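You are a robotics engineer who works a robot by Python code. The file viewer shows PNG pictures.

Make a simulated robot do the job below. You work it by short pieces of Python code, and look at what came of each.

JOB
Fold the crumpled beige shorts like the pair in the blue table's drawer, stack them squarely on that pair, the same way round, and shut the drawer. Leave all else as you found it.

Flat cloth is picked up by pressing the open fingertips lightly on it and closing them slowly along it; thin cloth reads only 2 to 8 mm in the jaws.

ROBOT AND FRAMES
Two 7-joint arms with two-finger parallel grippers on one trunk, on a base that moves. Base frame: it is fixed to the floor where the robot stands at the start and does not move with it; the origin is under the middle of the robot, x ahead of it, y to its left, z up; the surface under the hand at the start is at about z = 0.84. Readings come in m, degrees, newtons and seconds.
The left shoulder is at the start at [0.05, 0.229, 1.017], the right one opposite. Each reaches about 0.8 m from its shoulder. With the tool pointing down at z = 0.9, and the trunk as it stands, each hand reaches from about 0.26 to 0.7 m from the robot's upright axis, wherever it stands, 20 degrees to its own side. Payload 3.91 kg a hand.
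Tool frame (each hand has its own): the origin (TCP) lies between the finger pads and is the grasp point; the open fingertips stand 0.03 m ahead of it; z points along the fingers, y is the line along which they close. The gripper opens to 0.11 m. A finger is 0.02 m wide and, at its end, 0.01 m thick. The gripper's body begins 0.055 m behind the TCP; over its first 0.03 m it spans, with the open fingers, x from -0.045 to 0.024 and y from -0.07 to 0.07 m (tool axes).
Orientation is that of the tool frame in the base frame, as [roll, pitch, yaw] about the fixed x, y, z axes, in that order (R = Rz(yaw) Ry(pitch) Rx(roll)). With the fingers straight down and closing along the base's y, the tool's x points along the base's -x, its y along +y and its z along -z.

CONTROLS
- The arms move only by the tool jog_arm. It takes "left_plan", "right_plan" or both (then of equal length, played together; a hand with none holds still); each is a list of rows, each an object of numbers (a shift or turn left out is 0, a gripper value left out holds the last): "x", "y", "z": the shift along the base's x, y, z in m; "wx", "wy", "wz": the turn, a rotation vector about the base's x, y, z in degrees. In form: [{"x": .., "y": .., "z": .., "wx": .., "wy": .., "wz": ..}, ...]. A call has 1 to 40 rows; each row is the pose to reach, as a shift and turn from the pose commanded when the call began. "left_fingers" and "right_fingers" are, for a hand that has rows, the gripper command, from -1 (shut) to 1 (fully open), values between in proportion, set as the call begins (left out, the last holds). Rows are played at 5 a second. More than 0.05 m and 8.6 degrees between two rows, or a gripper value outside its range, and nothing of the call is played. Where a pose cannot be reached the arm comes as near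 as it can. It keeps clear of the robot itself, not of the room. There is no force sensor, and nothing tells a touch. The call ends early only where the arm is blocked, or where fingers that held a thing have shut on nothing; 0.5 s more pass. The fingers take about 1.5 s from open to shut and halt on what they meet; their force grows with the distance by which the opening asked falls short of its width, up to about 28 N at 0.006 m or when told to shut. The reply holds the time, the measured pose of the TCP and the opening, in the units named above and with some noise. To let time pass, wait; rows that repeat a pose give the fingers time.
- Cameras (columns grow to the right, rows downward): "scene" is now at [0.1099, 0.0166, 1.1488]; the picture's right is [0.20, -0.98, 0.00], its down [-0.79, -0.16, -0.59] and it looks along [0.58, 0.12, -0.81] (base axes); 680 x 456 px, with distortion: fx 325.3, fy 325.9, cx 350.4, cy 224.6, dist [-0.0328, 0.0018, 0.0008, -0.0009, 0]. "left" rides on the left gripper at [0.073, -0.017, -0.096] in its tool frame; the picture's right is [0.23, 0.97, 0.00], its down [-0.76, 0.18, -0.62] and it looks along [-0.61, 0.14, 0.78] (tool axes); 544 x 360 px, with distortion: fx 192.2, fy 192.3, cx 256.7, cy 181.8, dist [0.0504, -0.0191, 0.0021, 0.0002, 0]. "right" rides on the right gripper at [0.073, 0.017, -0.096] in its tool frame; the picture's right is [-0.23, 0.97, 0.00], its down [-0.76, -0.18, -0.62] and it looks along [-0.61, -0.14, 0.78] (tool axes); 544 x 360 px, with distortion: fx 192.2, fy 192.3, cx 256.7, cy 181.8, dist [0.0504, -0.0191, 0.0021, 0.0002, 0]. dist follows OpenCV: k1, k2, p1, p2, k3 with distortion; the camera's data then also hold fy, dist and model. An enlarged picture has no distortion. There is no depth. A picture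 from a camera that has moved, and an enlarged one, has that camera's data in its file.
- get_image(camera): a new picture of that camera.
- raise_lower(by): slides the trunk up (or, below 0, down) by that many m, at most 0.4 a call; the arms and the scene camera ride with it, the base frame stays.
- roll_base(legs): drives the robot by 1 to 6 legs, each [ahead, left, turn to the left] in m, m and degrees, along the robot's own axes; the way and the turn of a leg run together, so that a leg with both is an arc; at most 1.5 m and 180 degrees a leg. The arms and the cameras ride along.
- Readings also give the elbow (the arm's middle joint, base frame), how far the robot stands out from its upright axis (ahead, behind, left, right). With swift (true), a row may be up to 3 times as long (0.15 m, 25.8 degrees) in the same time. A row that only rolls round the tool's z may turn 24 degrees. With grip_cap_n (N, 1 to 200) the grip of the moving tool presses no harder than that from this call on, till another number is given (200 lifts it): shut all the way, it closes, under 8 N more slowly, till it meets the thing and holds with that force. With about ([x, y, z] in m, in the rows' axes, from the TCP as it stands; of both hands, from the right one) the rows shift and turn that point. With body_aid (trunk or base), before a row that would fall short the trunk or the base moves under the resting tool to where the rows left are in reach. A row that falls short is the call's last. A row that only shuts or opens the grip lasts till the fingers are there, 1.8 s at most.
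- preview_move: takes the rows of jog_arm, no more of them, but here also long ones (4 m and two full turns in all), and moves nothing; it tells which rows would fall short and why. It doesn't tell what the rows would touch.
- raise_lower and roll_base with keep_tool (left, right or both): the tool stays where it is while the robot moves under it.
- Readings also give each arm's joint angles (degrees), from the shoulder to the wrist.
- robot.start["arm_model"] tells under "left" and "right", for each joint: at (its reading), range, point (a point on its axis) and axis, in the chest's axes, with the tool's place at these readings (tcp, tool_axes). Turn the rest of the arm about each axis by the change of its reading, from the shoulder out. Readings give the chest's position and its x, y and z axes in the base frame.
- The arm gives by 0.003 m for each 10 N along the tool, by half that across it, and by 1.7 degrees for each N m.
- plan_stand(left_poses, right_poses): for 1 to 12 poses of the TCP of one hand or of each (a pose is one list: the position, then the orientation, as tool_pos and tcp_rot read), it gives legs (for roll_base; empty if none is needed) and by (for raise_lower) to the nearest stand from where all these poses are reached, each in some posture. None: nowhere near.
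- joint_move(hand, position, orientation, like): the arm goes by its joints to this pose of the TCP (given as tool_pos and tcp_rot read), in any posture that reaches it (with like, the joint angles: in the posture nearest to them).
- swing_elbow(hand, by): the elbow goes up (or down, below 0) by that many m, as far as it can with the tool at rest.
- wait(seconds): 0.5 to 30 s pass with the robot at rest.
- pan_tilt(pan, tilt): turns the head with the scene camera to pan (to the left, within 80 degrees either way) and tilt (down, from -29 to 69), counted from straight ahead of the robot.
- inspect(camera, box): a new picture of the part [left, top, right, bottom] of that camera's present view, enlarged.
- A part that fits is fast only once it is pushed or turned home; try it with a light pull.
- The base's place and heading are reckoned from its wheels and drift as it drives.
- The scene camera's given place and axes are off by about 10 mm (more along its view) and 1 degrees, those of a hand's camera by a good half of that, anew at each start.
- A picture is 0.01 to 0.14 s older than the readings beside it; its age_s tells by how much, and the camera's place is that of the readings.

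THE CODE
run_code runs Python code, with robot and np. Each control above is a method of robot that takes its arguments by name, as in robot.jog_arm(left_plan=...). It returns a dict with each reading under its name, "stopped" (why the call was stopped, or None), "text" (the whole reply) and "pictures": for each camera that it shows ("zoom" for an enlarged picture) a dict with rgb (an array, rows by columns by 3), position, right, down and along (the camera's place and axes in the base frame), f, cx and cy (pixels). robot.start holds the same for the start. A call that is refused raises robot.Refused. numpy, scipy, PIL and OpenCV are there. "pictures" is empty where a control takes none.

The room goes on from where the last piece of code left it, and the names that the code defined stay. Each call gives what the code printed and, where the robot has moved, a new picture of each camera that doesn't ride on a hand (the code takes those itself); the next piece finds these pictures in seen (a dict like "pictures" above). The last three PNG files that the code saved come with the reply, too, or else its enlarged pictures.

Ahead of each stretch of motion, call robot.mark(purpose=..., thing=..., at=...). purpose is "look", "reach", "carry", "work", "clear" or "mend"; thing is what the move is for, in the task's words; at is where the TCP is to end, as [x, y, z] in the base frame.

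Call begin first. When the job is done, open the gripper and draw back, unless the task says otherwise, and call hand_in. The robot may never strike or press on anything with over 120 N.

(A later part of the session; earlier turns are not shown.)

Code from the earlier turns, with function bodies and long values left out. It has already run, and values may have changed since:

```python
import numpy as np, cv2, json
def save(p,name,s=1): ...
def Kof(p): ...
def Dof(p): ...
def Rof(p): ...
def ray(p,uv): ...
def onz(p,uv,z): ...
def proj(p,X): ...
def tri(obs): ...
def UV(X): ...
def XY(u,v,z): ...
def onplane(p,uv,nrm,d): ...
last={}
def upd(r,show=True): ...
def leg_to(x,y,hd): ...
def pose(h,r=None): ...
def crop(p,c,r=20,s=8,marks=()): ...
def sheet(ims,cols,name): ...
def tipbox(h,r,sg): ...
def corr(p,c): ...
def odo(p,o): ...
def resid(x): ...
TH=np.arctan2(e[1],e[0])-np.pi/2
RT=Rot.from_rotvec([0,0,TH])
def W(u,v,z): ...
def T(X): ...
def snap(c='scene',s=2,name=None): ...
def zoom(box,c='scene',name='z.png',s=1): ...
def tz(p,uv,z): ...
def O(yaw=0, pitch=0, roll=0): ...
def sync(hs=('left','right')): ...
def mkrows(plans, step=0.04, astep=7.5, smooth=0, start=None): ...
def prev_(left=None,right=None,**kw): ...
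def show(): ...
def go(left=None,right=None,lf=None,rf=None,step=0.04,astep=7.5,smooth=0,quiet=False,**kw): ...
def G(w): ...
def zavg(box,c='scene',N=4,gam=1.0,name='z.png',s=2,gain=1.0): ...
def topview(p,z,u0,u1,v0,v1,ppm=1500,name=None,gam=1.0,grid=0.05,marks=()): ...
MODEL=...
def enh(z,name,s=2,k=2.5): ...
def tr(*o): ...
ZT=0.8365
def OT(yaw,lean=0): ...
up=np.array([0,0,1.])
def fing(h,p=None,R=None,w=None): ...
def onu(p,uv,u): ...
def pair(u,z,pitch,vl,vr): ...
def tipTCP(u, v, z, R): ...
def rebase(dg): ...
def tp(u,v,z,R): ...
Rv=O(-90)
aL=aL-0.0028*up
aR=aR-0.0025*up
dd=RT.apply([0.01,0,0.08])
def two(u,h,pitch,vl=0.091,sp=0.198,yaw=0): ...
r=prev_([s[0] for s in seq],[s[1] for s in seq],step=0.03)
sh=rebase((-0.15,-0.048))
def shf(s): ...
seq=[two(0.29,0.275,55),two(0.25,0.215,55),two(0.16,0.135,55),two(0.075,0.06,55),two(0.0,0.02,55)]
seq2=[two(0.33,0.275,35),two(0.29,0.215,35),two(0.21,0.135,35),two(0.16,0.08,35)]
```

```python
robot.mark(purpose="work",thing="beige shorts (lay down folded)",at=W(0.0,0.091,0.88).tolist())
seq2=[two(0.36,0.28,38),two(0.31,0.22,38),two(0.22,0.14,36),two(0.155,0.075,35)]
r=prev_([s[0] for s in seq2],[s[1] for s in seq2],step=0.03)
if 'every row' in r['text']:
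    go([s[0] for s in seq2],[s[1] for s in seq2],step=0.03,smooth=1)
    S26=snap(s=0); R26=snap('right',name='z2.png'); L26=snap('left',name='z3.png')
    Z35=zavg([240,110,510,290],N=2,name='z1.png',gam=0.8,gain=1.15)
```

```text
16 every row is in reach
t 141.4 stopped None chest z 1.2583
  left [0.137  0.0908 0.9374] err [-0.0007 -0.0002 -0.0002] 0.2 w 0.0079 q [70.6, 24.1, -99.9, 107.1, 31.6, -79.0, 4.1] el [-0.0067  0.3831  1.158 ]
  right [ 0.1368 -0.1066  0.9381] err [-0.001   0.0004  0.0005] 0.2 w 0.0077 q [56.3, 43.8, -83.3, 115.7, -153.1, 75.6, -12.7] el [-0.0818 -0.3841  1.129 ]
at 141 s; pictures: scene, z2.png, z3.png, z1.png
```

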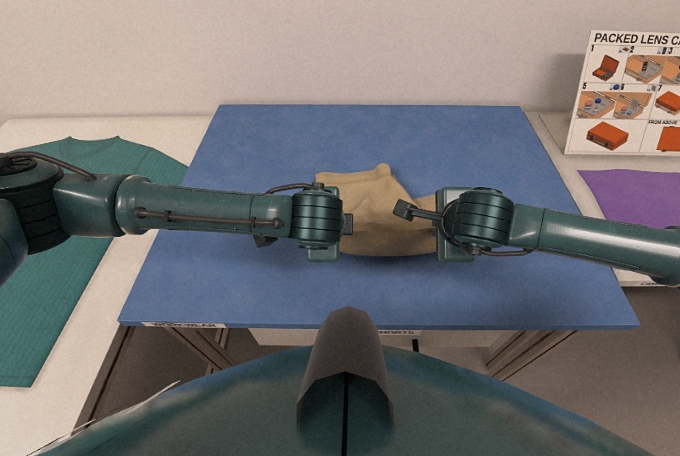

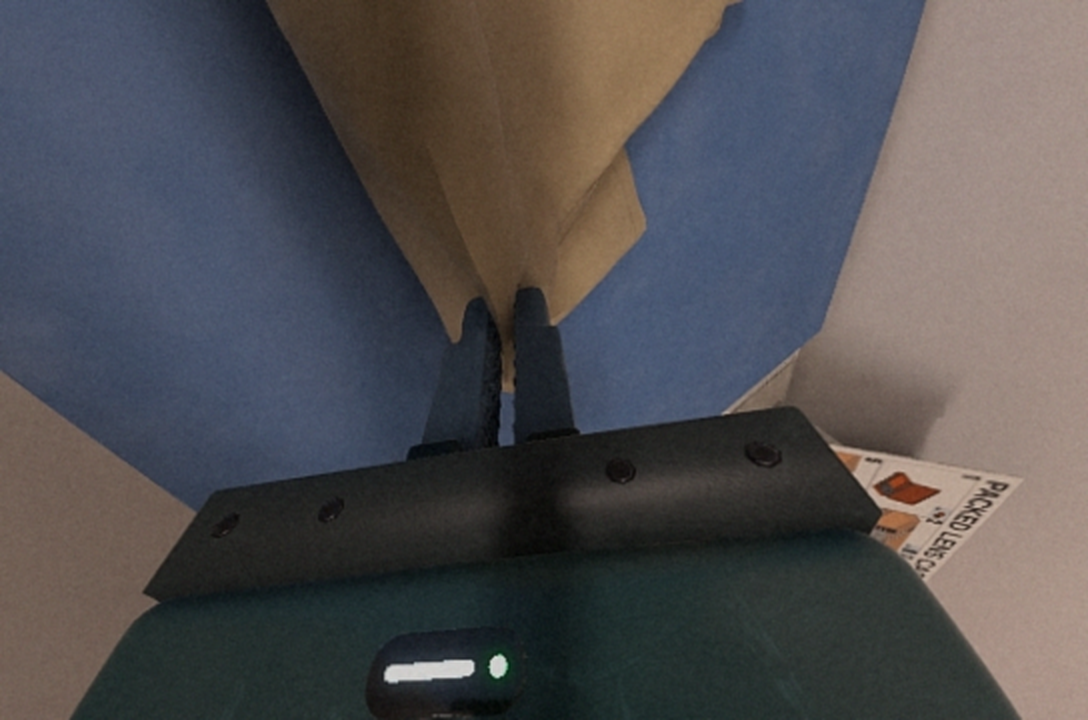

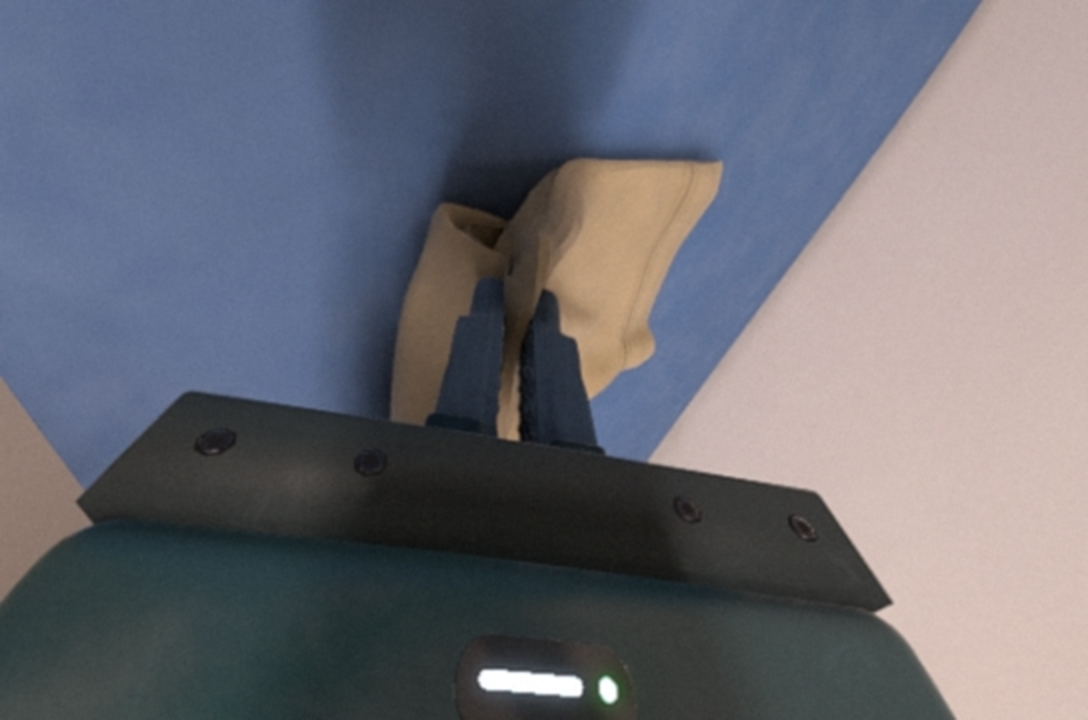

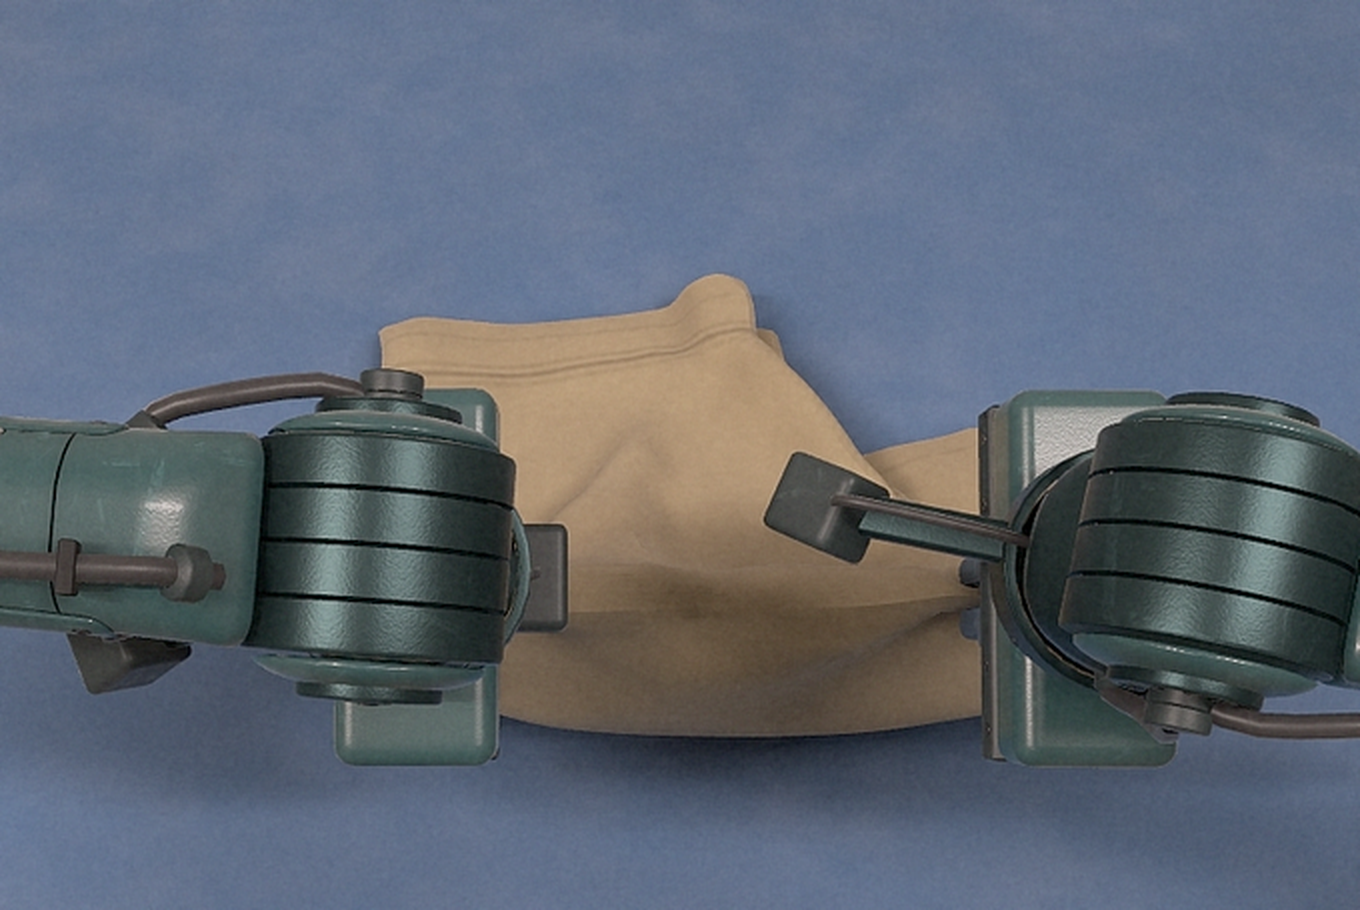

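```python
upd(robot.roll_base(legs=[[-0.15,0,0]]),False); sync(); show()
print(T(np.r_[last['robot x, y, heading'][:2],0]),last['robot x, y, heading'])
S27=snap(s=0); R27=snap('right',name='z2.png'); L27=snap('left',name='z3.png')
Z36=zavg([240,110,510,290],N=2,name='z1.png',gam=0.8,gain=1.15)
```

```text
t 143.0 stopped None chest z 1.2585
  left [-0.0126  0.0915  0.9379] err [0. 0. 0.] 0.0 w 0.0079 q [70.6, 24.0, -99.9, 107.1, 31.7, -79.1, 4.1] el [-0.1566  0.3831  1.159 ]
  right [-0.0125 -0.1063  0.9382] err [0. 0. 0.] 0.0 w 0.0077 q [56.3, 43.8, -83.3, 115.7, -153.2, 75.6, -12.6] el [-0.2315 -0.384   1.1279]
[-0.4806  0.0458  0.    ] [0.0046, 0.2969, -21.0]
at 143 s; pictures: scene, z2.png, z3.png, z1.png
```

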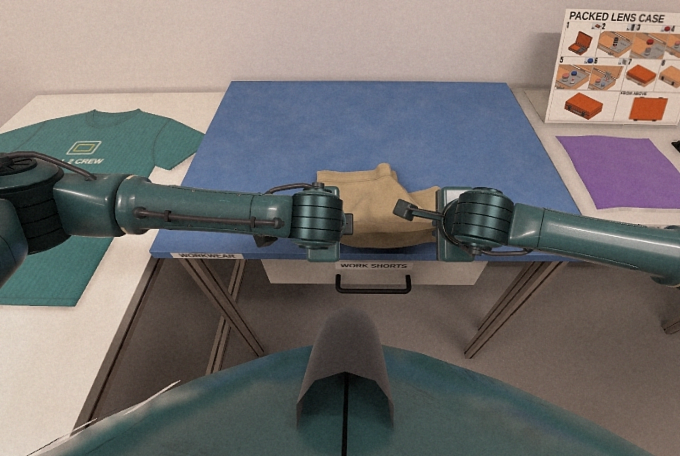

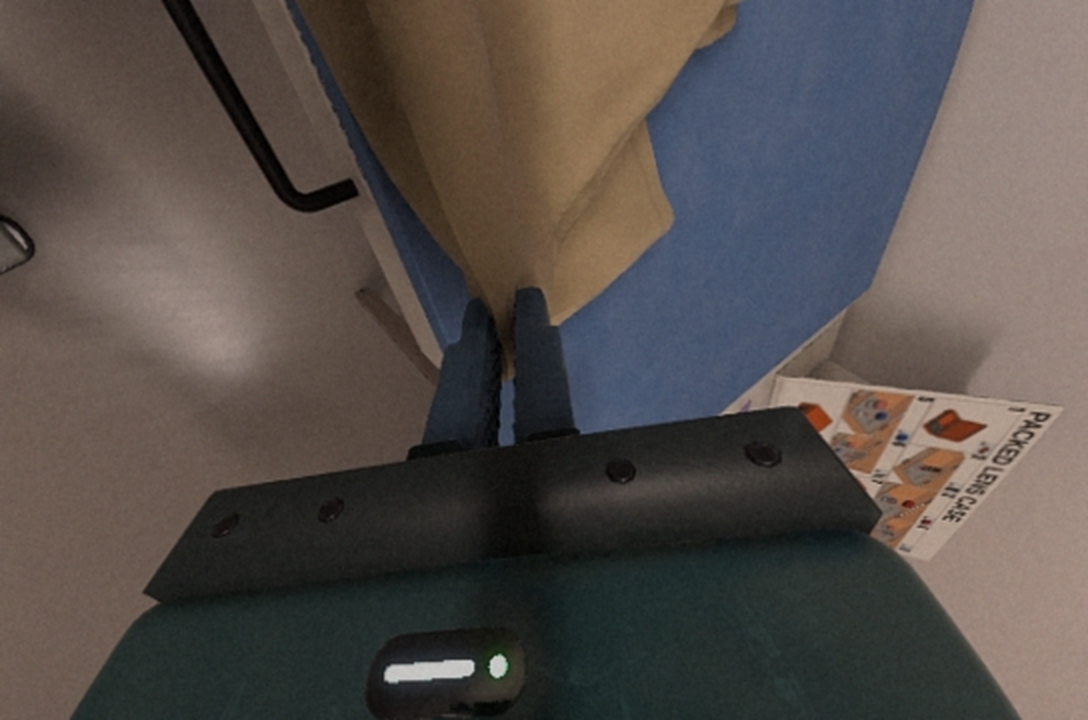

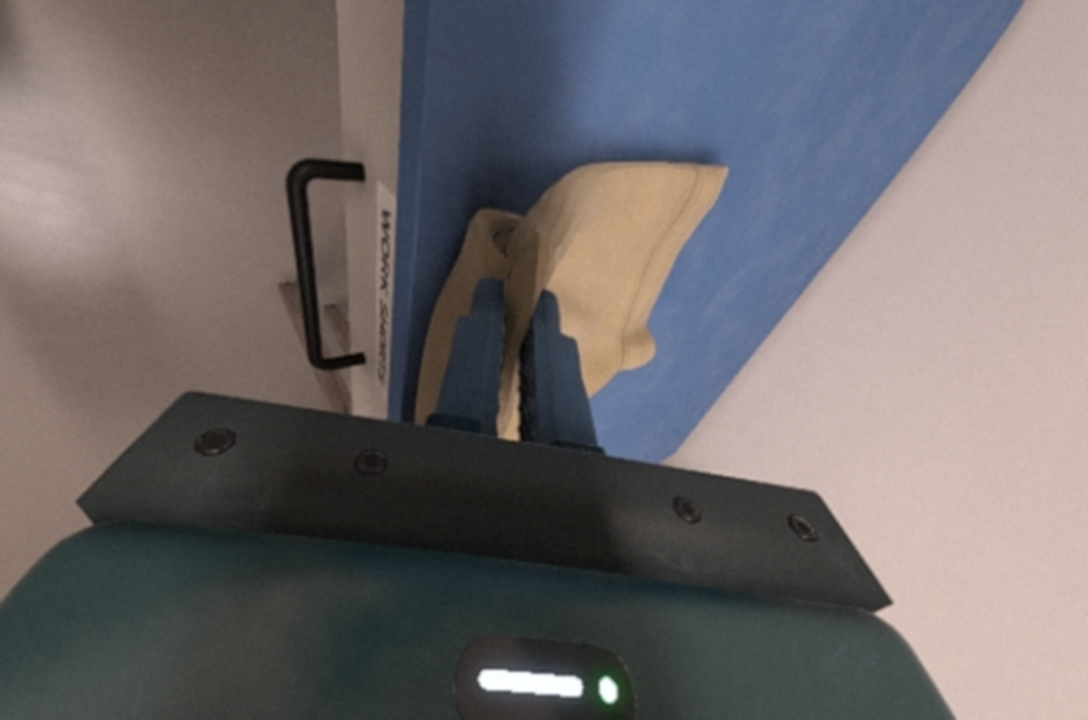

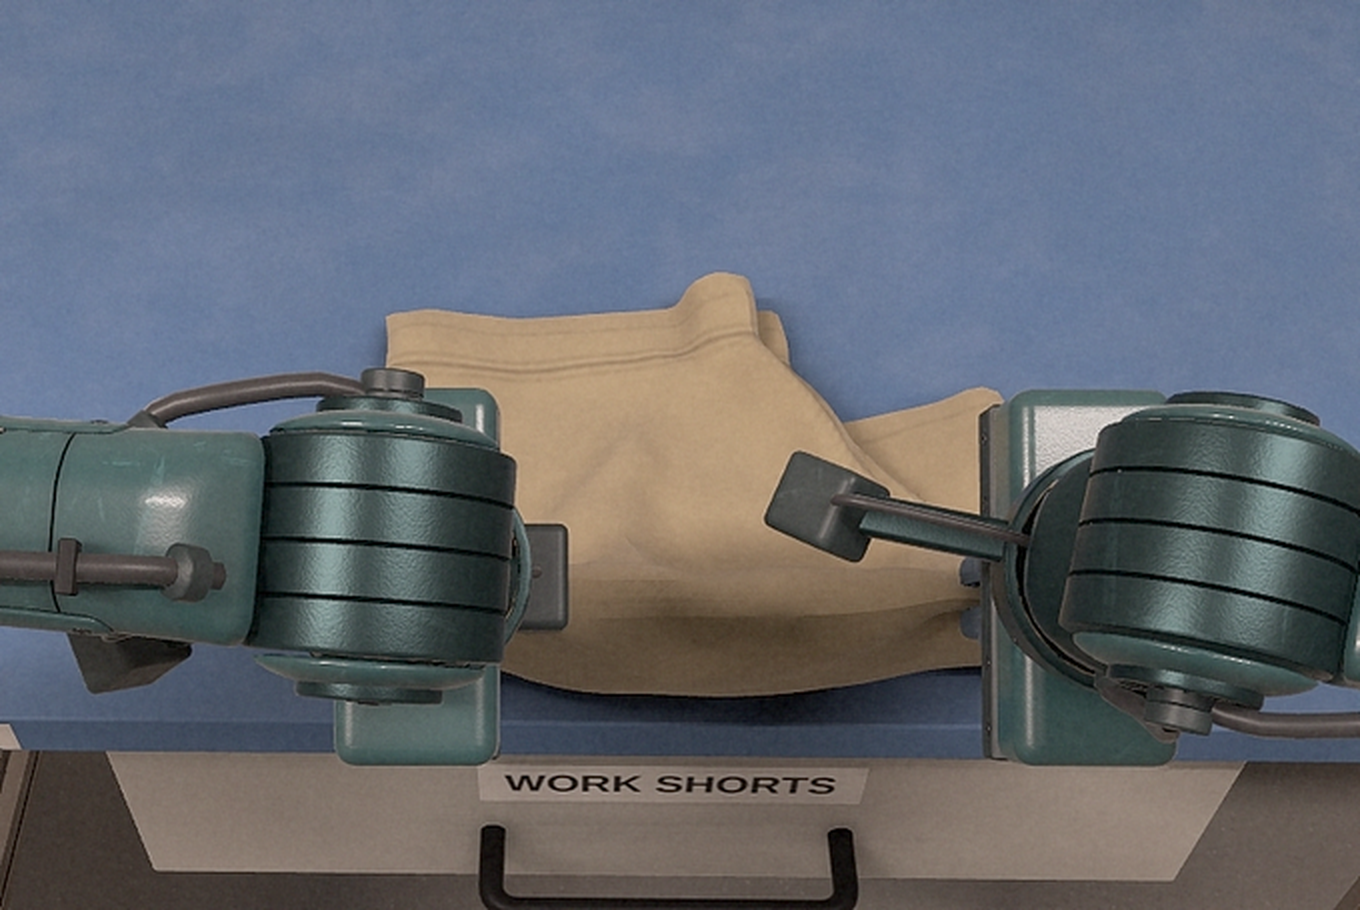

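```python
for p in (45,52,60):
    seq=[two(-0.015,0.04,(35+p)/2),two(-0.028,0.012,p)]
    bk=[(w[0]-0.05*w[1].apply([0,0,1]),w[1]) for w in seq[-1]]
    print(p); prev_([s[0] for s in seq]+[bk[0]],[s[1] for s in seq]+[bk[1]],step=0.02)
```

```text
45
8 right hand would fall short: row 5, 6, 7, 8 (row 5: joint 3, 5 at its end (1 is at the shoulder); short by 0.018 m and 3.0 degrees; another posture of the arm reaches the last pose; with body_aid the robot looks for a place from which the rows are in reach)
52
8 right hand would fall short: row 4, 5, 6, 7, 8 (row 4: joint 3, 5 at its end (1 is at the shoulder); short by 0.017 m and 4.0 degrees; another posture of the arm reaches the last pose; with body_aid the robot looks for a place from which the rows are in reach)
60
8 right hand would fall short: row 3, 4, 5, 6, 7, 8 (row 3: joint 3, 5 at its end (1 is at the shoulder); short by 0.011 m and 3.0 degrees; another posture of the arm reaches the last pose; with body_aid the robot looks for a place from which the rows are in reach)
at 143 s; pictures: scene
```

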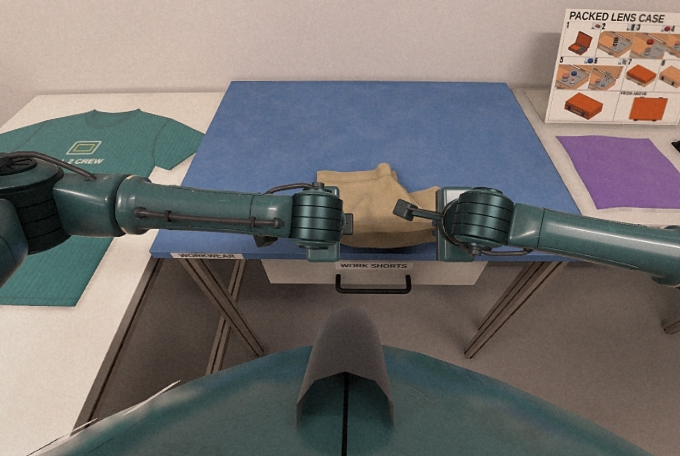

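```python
for dg in((-0.12,0),(-0.12,-0.045)):
  sh=rebase(dg)
  for p in (45,55):
    seq=[two(0.005,0.075,35),two(-0.015,0.04,(35+p)/2),two(-0.028,0.012,p)]
    bk=[(w[0]-0.05*w[1].apply([0,0,1]),w[1]) for w in seq[-1]]
    print(dg,p); prev_(shf([s[0] for s in seq]+[bk[0]]),shf([s[1] for s in seq]+[bk[1]]),step=0.03)
```

```text
(-0.12, 0) 45
11 every row is in reach
(-0.12, 0) 55
11 right hand would fall short: row 8, 9, 10, 11 (row 8: joint 5 at its end (1 is at the shoulder); short by 0.006 m and 2.0 degrees; another posture of the arm reaches the last pose; with body_aid the robot looks for a place from which the rows are in reach)
(-0.12, -0.045) 45
11 every row is in reach
(-0.12, -0.045) 55
11 right hand would fall short: row 9, 10, 11 (row 9: joint 3, 5 at its end (1 is at the shoulder); short by 0.007 m and 2.0 degrees; another posture of the arm reaches the last pose; with body_aid the robot looks for a place from which the rows are in reach)
at 143 s; pictures: scene
```

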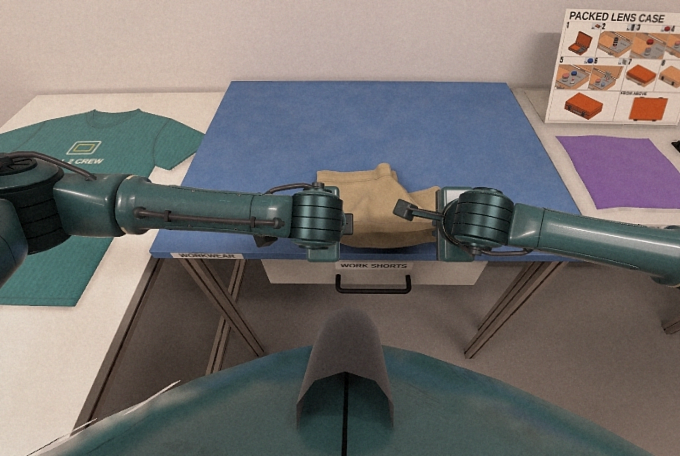

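```python
for dg,dz in(((0,0),0.10),((0,0),0.15),((-0.12,-0.045),0.10)):
  sh=rebase(dg)+dz*up
  for p in (50,60):
    seq=[two(0.005,0.075,35),two(-0.015,0.04,(35+p)/2),two(-0.028,0.012,p)]
    bk=[(w[0]-0.05*w[1].apply([0,0,1]),w[1]) for w in seq[-1]]
    print(dg,dz,p); prev_(shf([s[0] for s in seq]+[bk[0]]),shf([s[1] for s in seq]+[bk[1]]),step=0.03)
```

```text
(0, 0) 0.1 50
10 every row is in reach
(0, 0) 0.1 60
10 right hand would fall short: row 7, 8, 9, 10 (row 7: joint 5 at its end (1 is at the shoulder); short by 0.015 m and 5.0 degrees; another posture of the arm reaches the last pose; with body_aid the robot looks for a place from which the rows are in reach)
(0, 0) 0.15 50
11 every row is in reach
(0, 0) 0.15 60
11 right hand would fall short: row 9, 10, 11 (row 9: joint 3, 5 at its end (1 is at the shoulder); short by 0.01 m and 3.0 degrees; the last pose is in reach with the trunk moved by -0.3 m; with body_aid the robot looks for a place from which the rows are in reach)
(-0.12, -0.045) 0.1 50
12 every row is in reach
(-0.12, -0.045) 0.1 60
12 every row is in reach
at 143 s; pictures: scene
```

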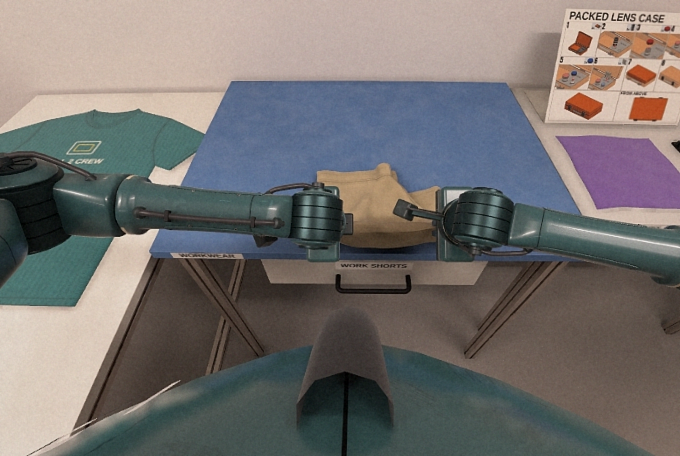

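```python
upd(robot.raise_lower(by=-0.10,keep_tool='both'),False); sync(); show()
seq=[two(-0.013,0.04,43),two(-0.025,0.012,50)]
r=prev_([s[0] for s in seq],[s[1] for s in seq],step=0.02)
if 'every row' in r['text']:
    go([s[0] for s in seq],[s[1] for s in seq],step=0.02)
    R28=snap('right',name='z2.png'); L28=snap('left',name='z3.png')
    Z36=zavg([240,90,510,270],N=2,name='z1.png',gam=0.8,gain=1.15)
```

```text
t 145.2 stopped None chest z 1.1591
  left [-0.0129  0.0913  0.9385] err [0. 0. 0.] 0.0 w 0.0079 q [79.9, 25.6, -91.9, 114.3, 43.9, -87.9, 0.6] el [-0.1467  0.391   1.1082]
  right [-0.0125 -0.106   0.9387] err [0. 0. 0.] 0.0 w 0.0077 q [66.1, 45.3, -76.4, 123.3, -139.8, 86.5, -15.7] el [-0.2165 -0.3899  1.069 ]
5 every row is in reach
t 147.9 stopped None chest z 1.1584
  left [-0.0478  0.0909  0.868 ] err [ 0.0002 -0.0001 -0.0013] 0.4 w 0.0079 q [70.5, 24.0, -105.7, 119.2, 13.6, -90.4, 14.8] el [-0.1577  0.3836  1.056 ]
  right [-0.0485 -0.106   0.8696] err [-0.0005  0.001   0.0003] 0.3 w 0.0077 q [105.1, 24.1, -146.6, 128.8, -164.1, 72.0, 47.2] el [-0.1487 -0.3003  1.217 ]
at 149 s; pictures: scene, z2.png, z3.png, z1.png
```

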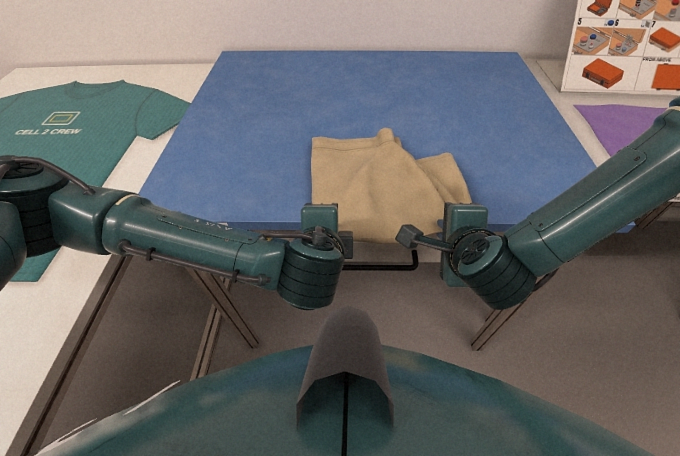

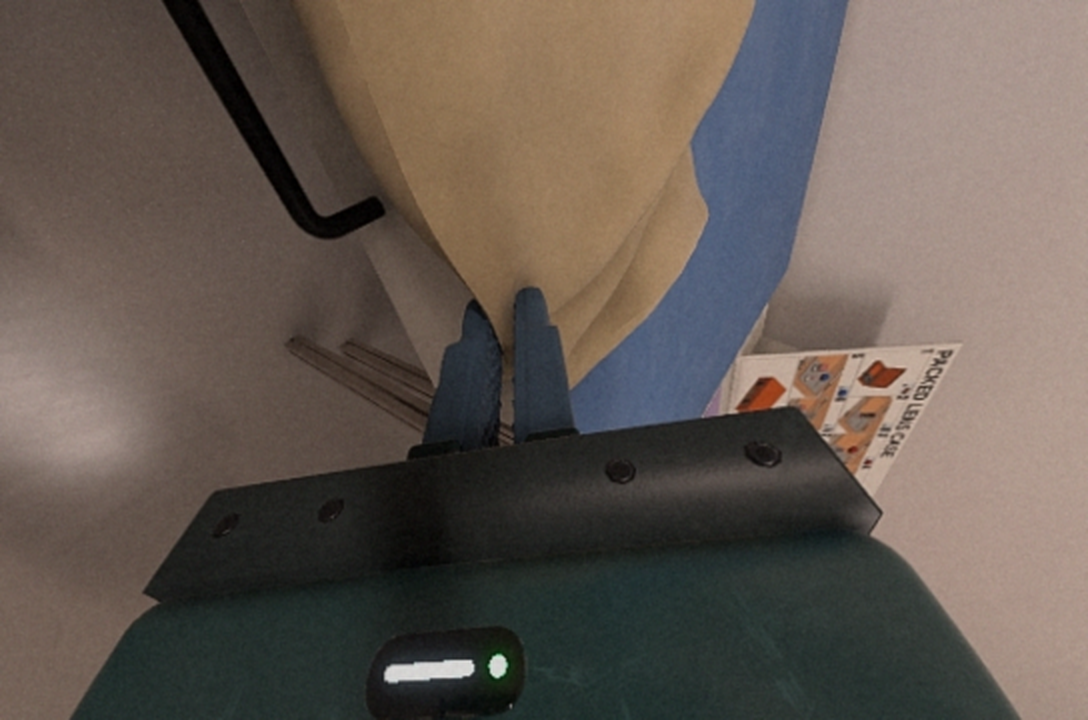

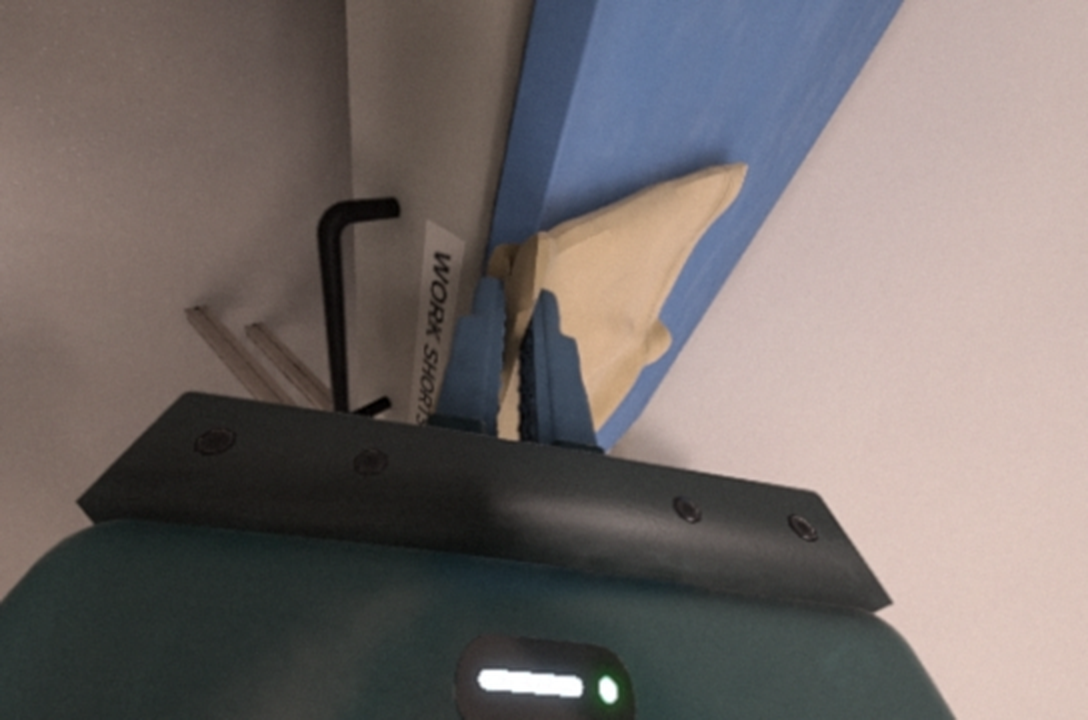

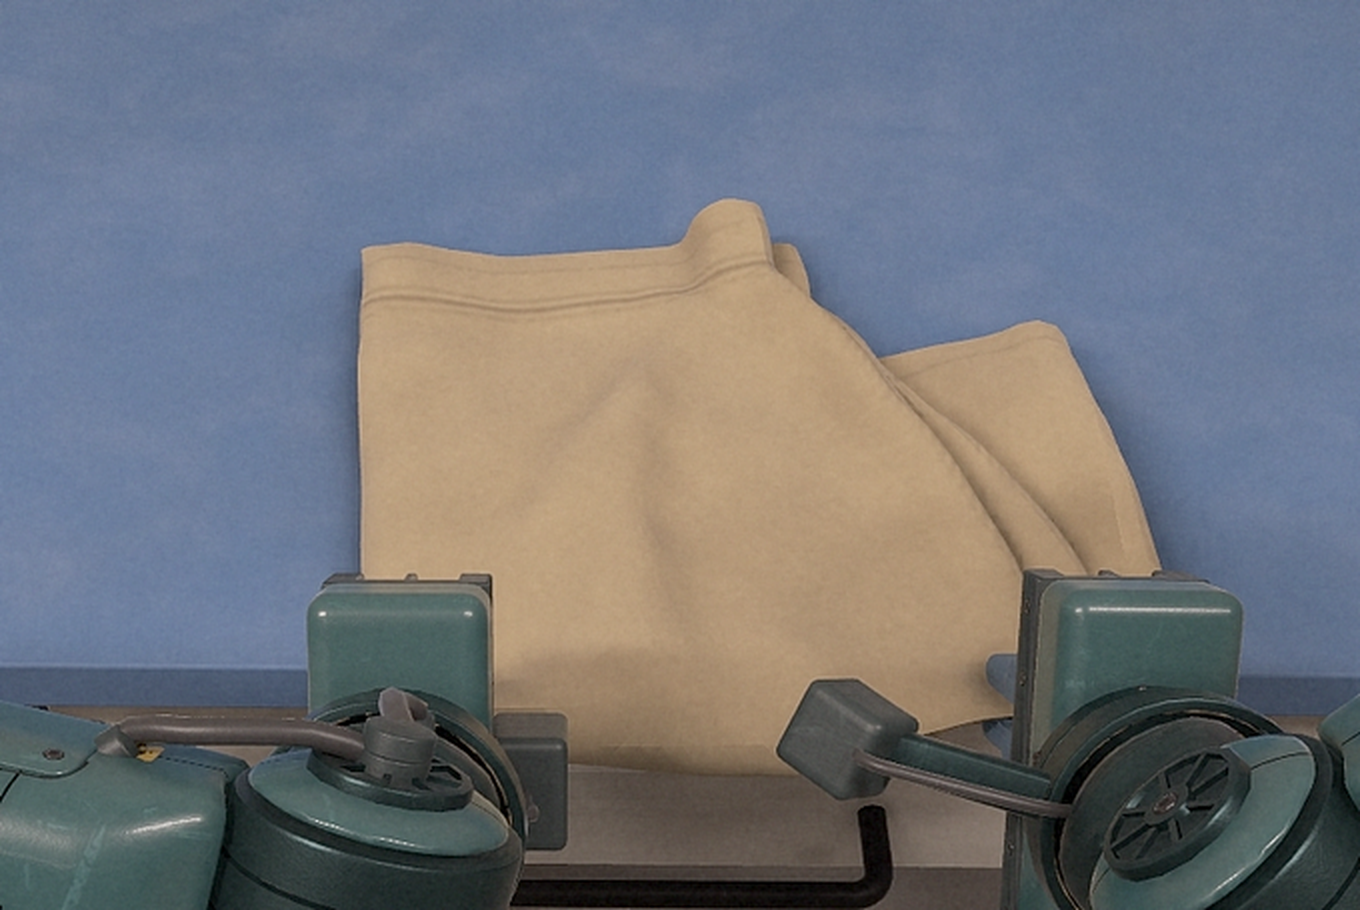

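```python
s0=two(-0.025,0.012,50); s1=two(-0.065,0.055,42); s2=two(-0.085,0.12,25,vl=0.15,sp=0.33)
r=prev_([s1[0],s2[0]],[s1[1],s2[1]],step=0.03)
if 'every row' in r['text']:
    robot.mark(purpose="clear",thing="folded shorts",at=s2[0][0].tolist())
    go([s0[0]],[s0[1]],lf=G(0.036),rf=G(0.036),quiet=True)
    go([s1[0],s2[0]],[s1[1],s2[1]],step=0.03,smooth=1)
    S29=snap(s=0); R29=snap('right',name='z2.png'); L29=snap('left',name='z3.png')
    Z37=zavg([260,100,500,270],N=3,name='z1.png',gam=0.8,gain=1.15)
```

```text
6 every row is in reach
t 151.1 stopped None chest z 1.1585
  left [-0.0971  0.1498  0.9843] err [ 0.0006 -0.0002 -0.0009] 0.3 w 0.0359 q [81.5, 38.0, -81.9, 132.6, 61.9, -97.4, 0.7] el [-0.176   0.4493  1.1229]
  right [-0.0984 -0.1797  0.9841] err [-0.0008  0.0003 -0.0011] 0.5 w 0.0356 q [119.3, 63.0, -122.6, 138.8, -111.0, 69.6, -11.2] el [-0.2894 -0.4518  1.2249]
at 151 s; pictures: scene, z2.png, z3.png, z1.png
```

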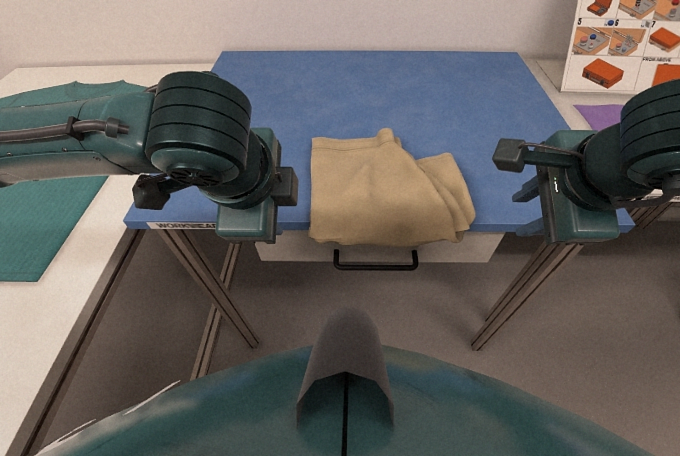

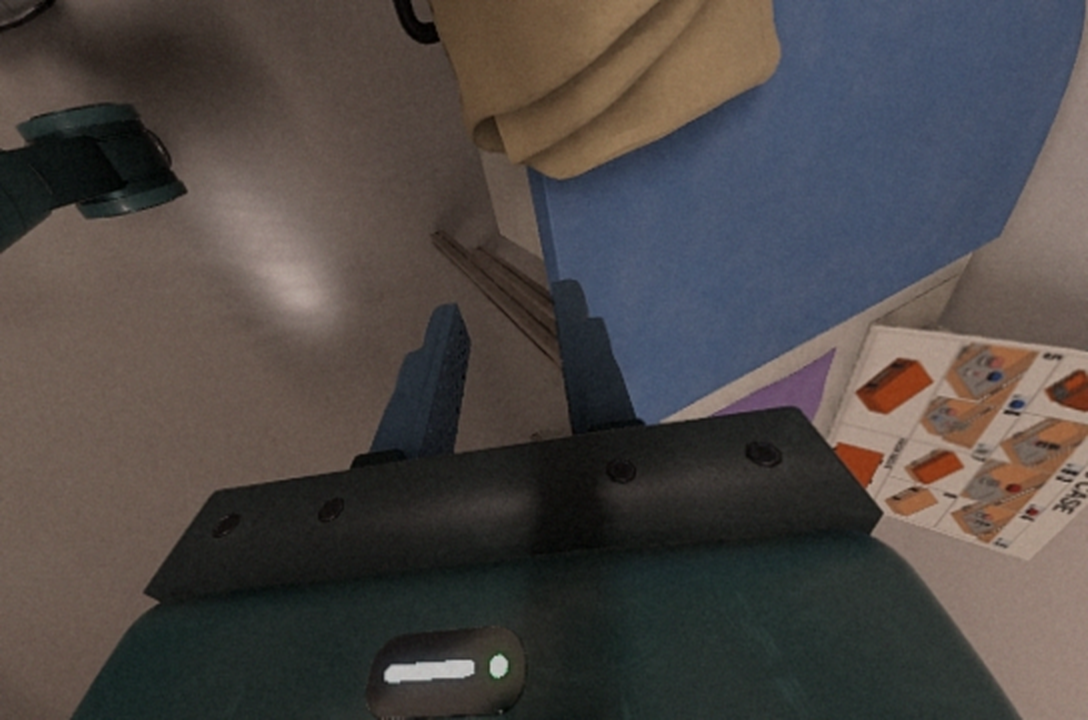

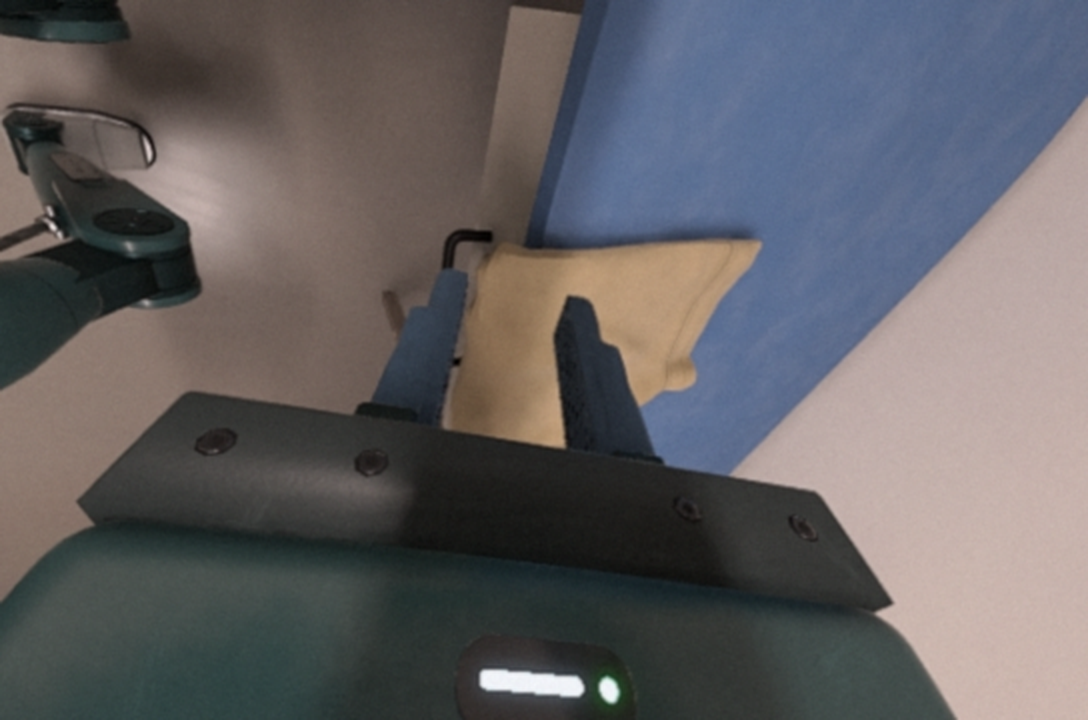

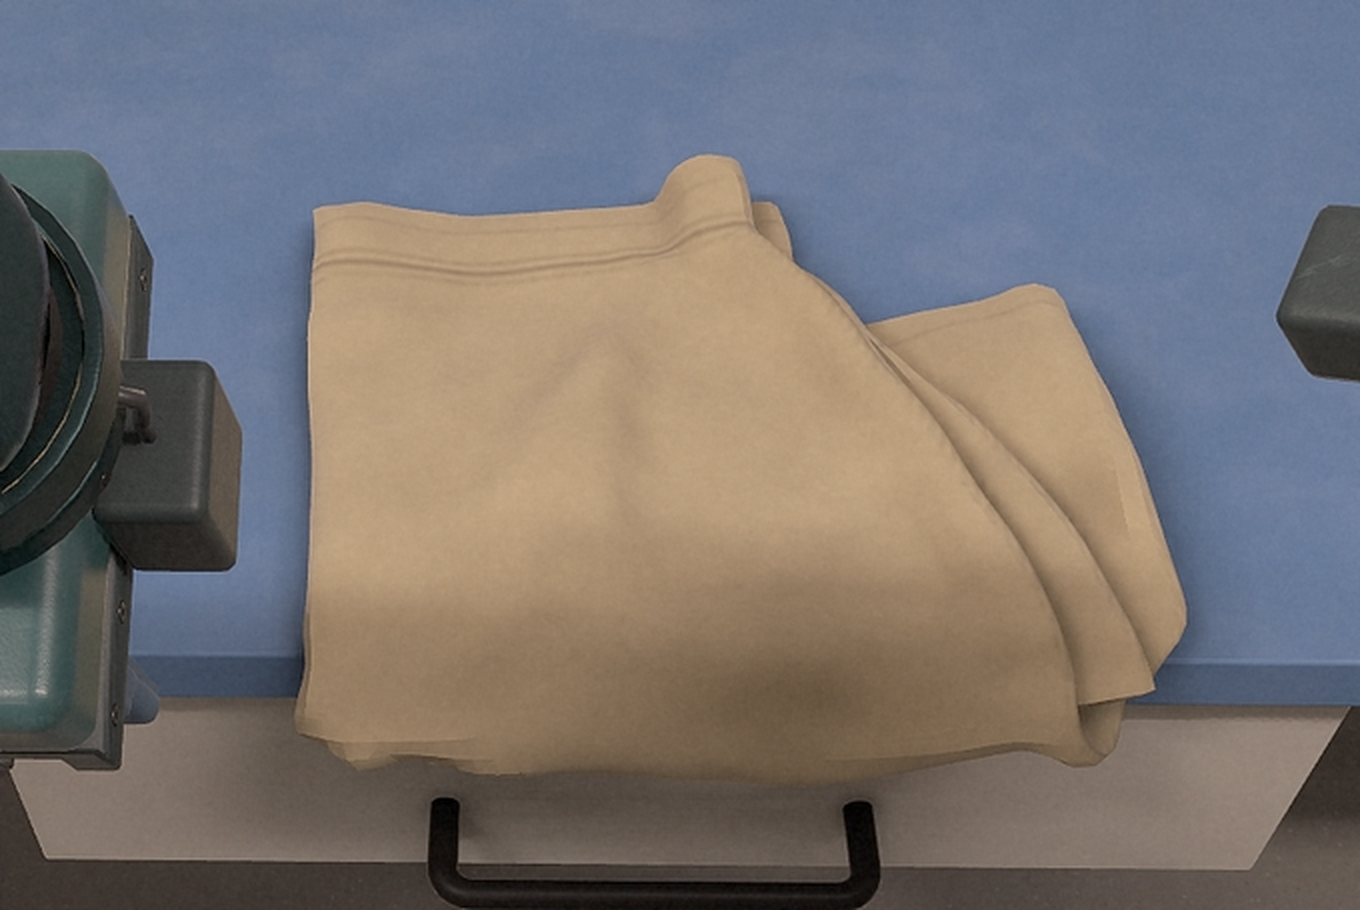

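```python
M=np.array([MODEL[k] for k in('wL','wR')]+[(-0.015,-0.072),(-0.048,-0.09),MODEL['h1'],MODEL['h2'],(-0.22,-0.163),MODEL['fR'],MODEL['fL'],MODEL['wL']])
def place(M,fL,ang):
    c,s=np.cos(np.radians(ang)),np.sin(np.radians(ang)); return (M-M[8])@np.array([[c,s],[-s,c]])+fL
topview(Z37,0.85,-0.12,0.3,-0.25,0.2,ppm=2400,name='z1.png',marks=[place(M,np.array([-0.048,0.122]),1.5)])
def tr2(*o):
    X,e=tri([(p,np.array(uv)/2-0.25) for p,uv in o]); print(T(X),np.round(np.ravel(e),1)); return T(X)
tr2((Z37,(316,209)),(L29,(761,243)))
tr2((Z37,(298,728)),(L29,(500,244)))
tr2((Z37,(715,156)),(L29,(695,378)))
tr2((Z37,(1154,690)),(R29,(514,162)))
tr2((Z37,(1090,766)),(R29,(478,145)))
tr2((Z37,(1058,293)),(R29,(778,62)))
ZR=zavg([190,0,310,100],'right',N=3,name='z2.png',gam=0.8,gain=1.2)
ZL=zavg([200,100,320,220],'left',N=3,name='z3.png')
```

```text
[0.2357 0.138  0.8379] [1.2 3.3 1.8 0.1]
[-0.0367  0.1241  0.836 ] [-2.2  6.5  2.7  1.8]
[ 0.2542 -0.0301  0.8514] [0.7 3.3 1.2 0.3]
[-0.0357 -0.1477  0.8637] [ 0.2  0.1  0.  -0.1]
[-0.0406 -0.1377  0.8277] [ 2.9  1.6  0.5 -1.8]
[ 0.1248 -0.1414  0.8871] [-0.3  1.6  1.2 -0.1]
at 151 s; pictures: z1.png, z2.png, z3.png
```

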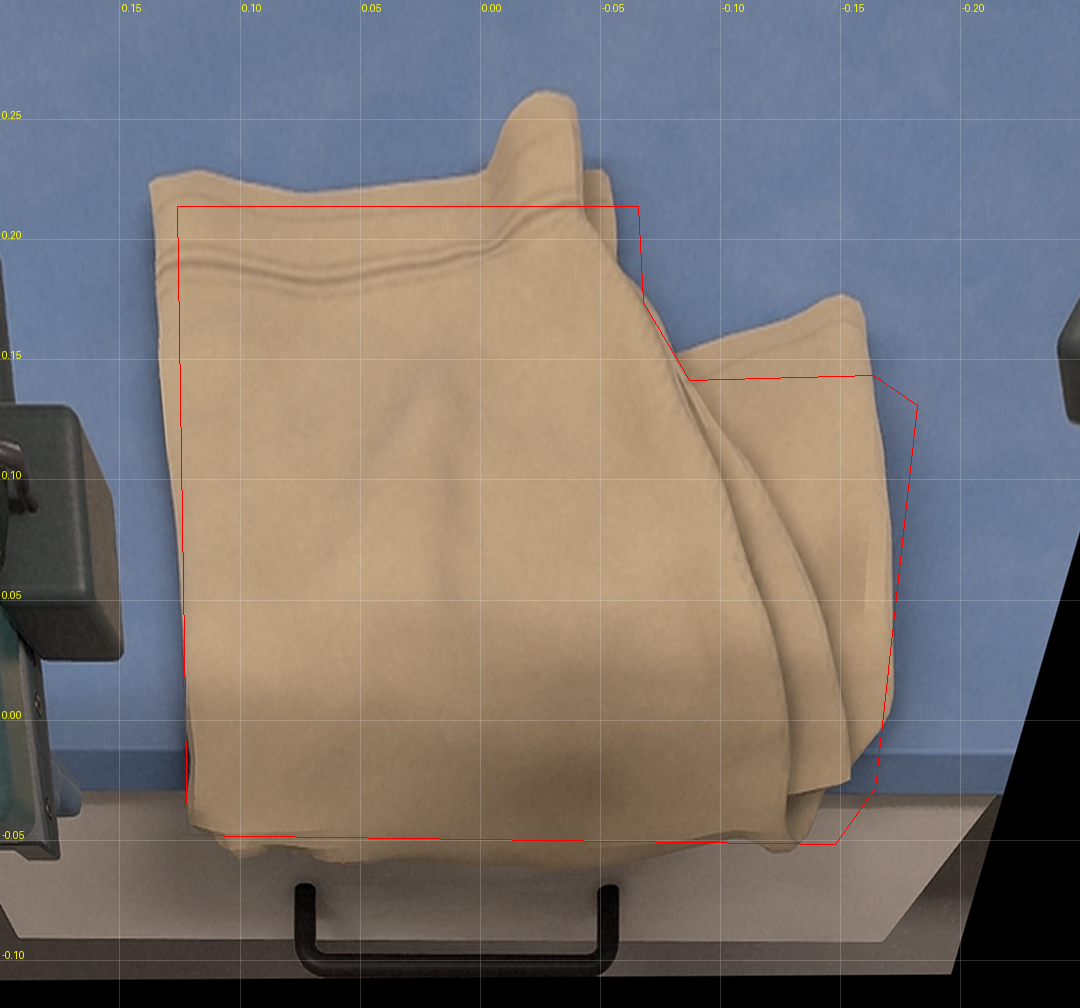

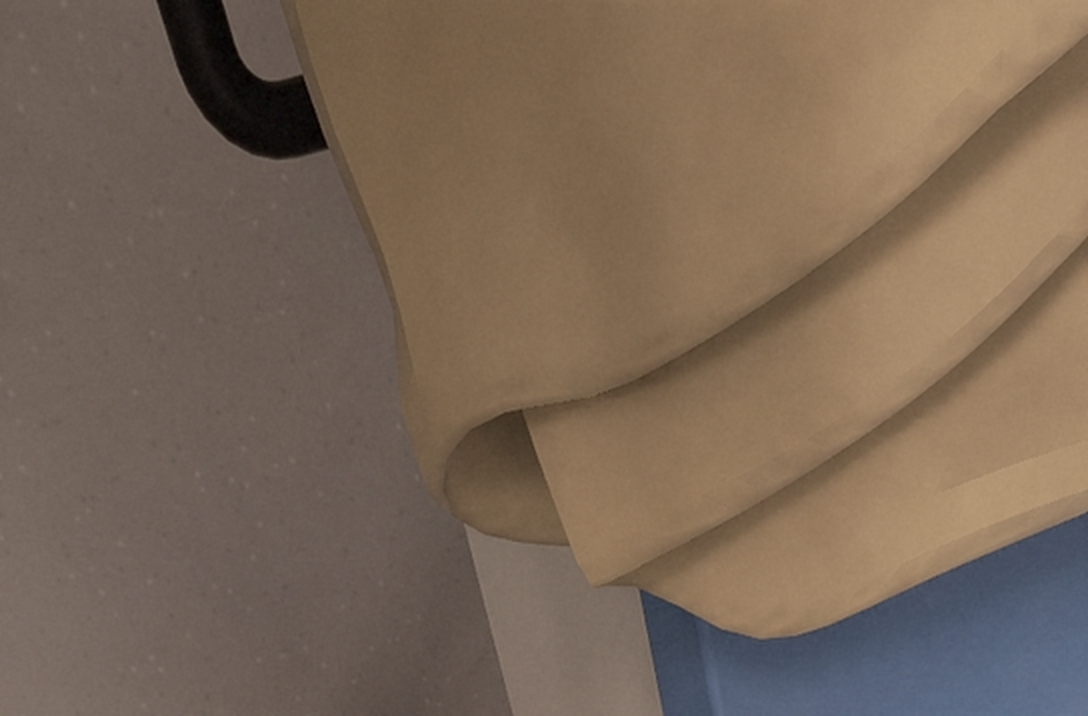

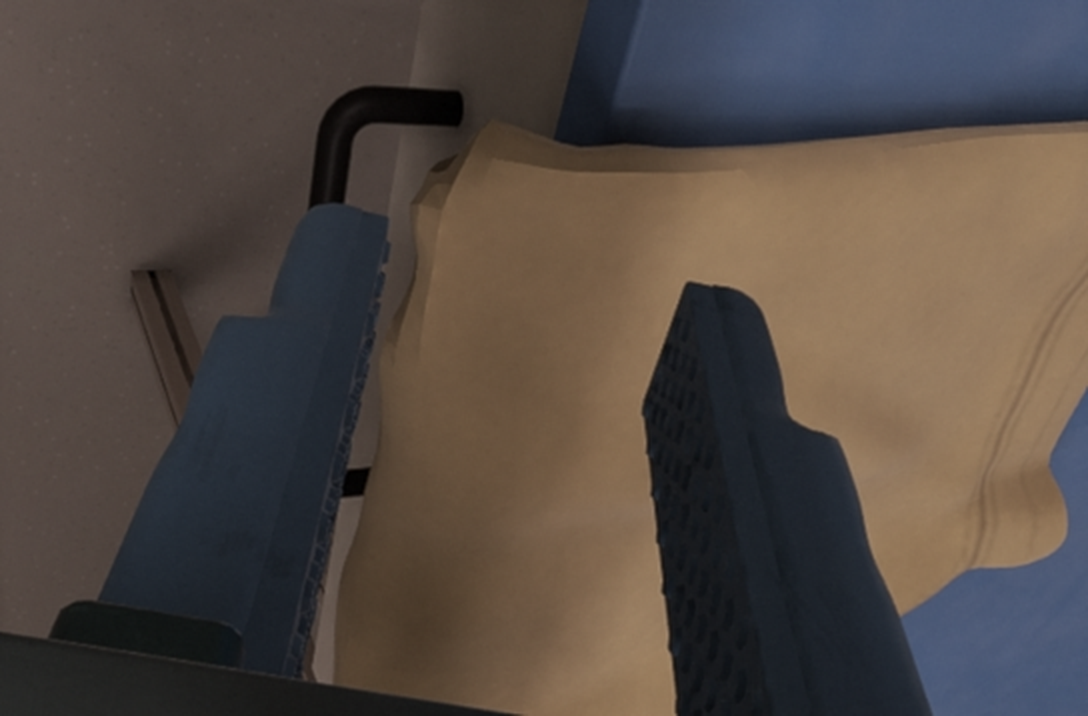

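```python
g=W(-0.66,0.0,0); L=leg_to(g[0],g[1],np.degrees(TH)); print(L)
robot.mark(purpose="reach",thing="drawer handle",at=W(-0.044,0.035,0.736).tolist())
upd(robot.roll_base(legs=[L]),False); sync()
upd(robot.pan_tilt(pan=0,tilt=44),False)
print(T(np.r_[last['robot x, y, heading'][:2],0]),last['robot x, y, heading'])
S30=snap(s=0)
sheet([crop(S30,m,marks=[m]) for m in proj(S30,[W(0.0011,0.4651,ZT),W(-0.0032,-0.4678,ZT),W(0.008,0.0814,0.7327),W(0.007,-0.0785,0.7327)])],4,'z2.png')
Z38=zavg([260,130,450,260],N=3,name='z1.png',gam=0.8,gain=1.15)
barL=W(-0.030,0.035,0.734)
def hpl(d,pitch):
    R=O(-90,pitch); return (barL+RT.apply([-d,0,0])-0.011*R.apply([0,0,1]),R)
Rh=O(-90,76); zt=Rh.apply([0,0,1])
prev_(left=[(barL-0.07*zt,Rh),hpl(0,76),hpl(0.08,70),hpl(0.2,50),hpl(0.33,28),hpl(0.41,20)])
```

```text
[-0.17469409806532177, -0.04546989156708121, 0.03428447140683488]
[-0.6598  0.001   0.    ] [-0.1789, 0.3182, -20.8]
21 every row is in reach
at 154 s; pictures: scene, z2.png, z1.png
```

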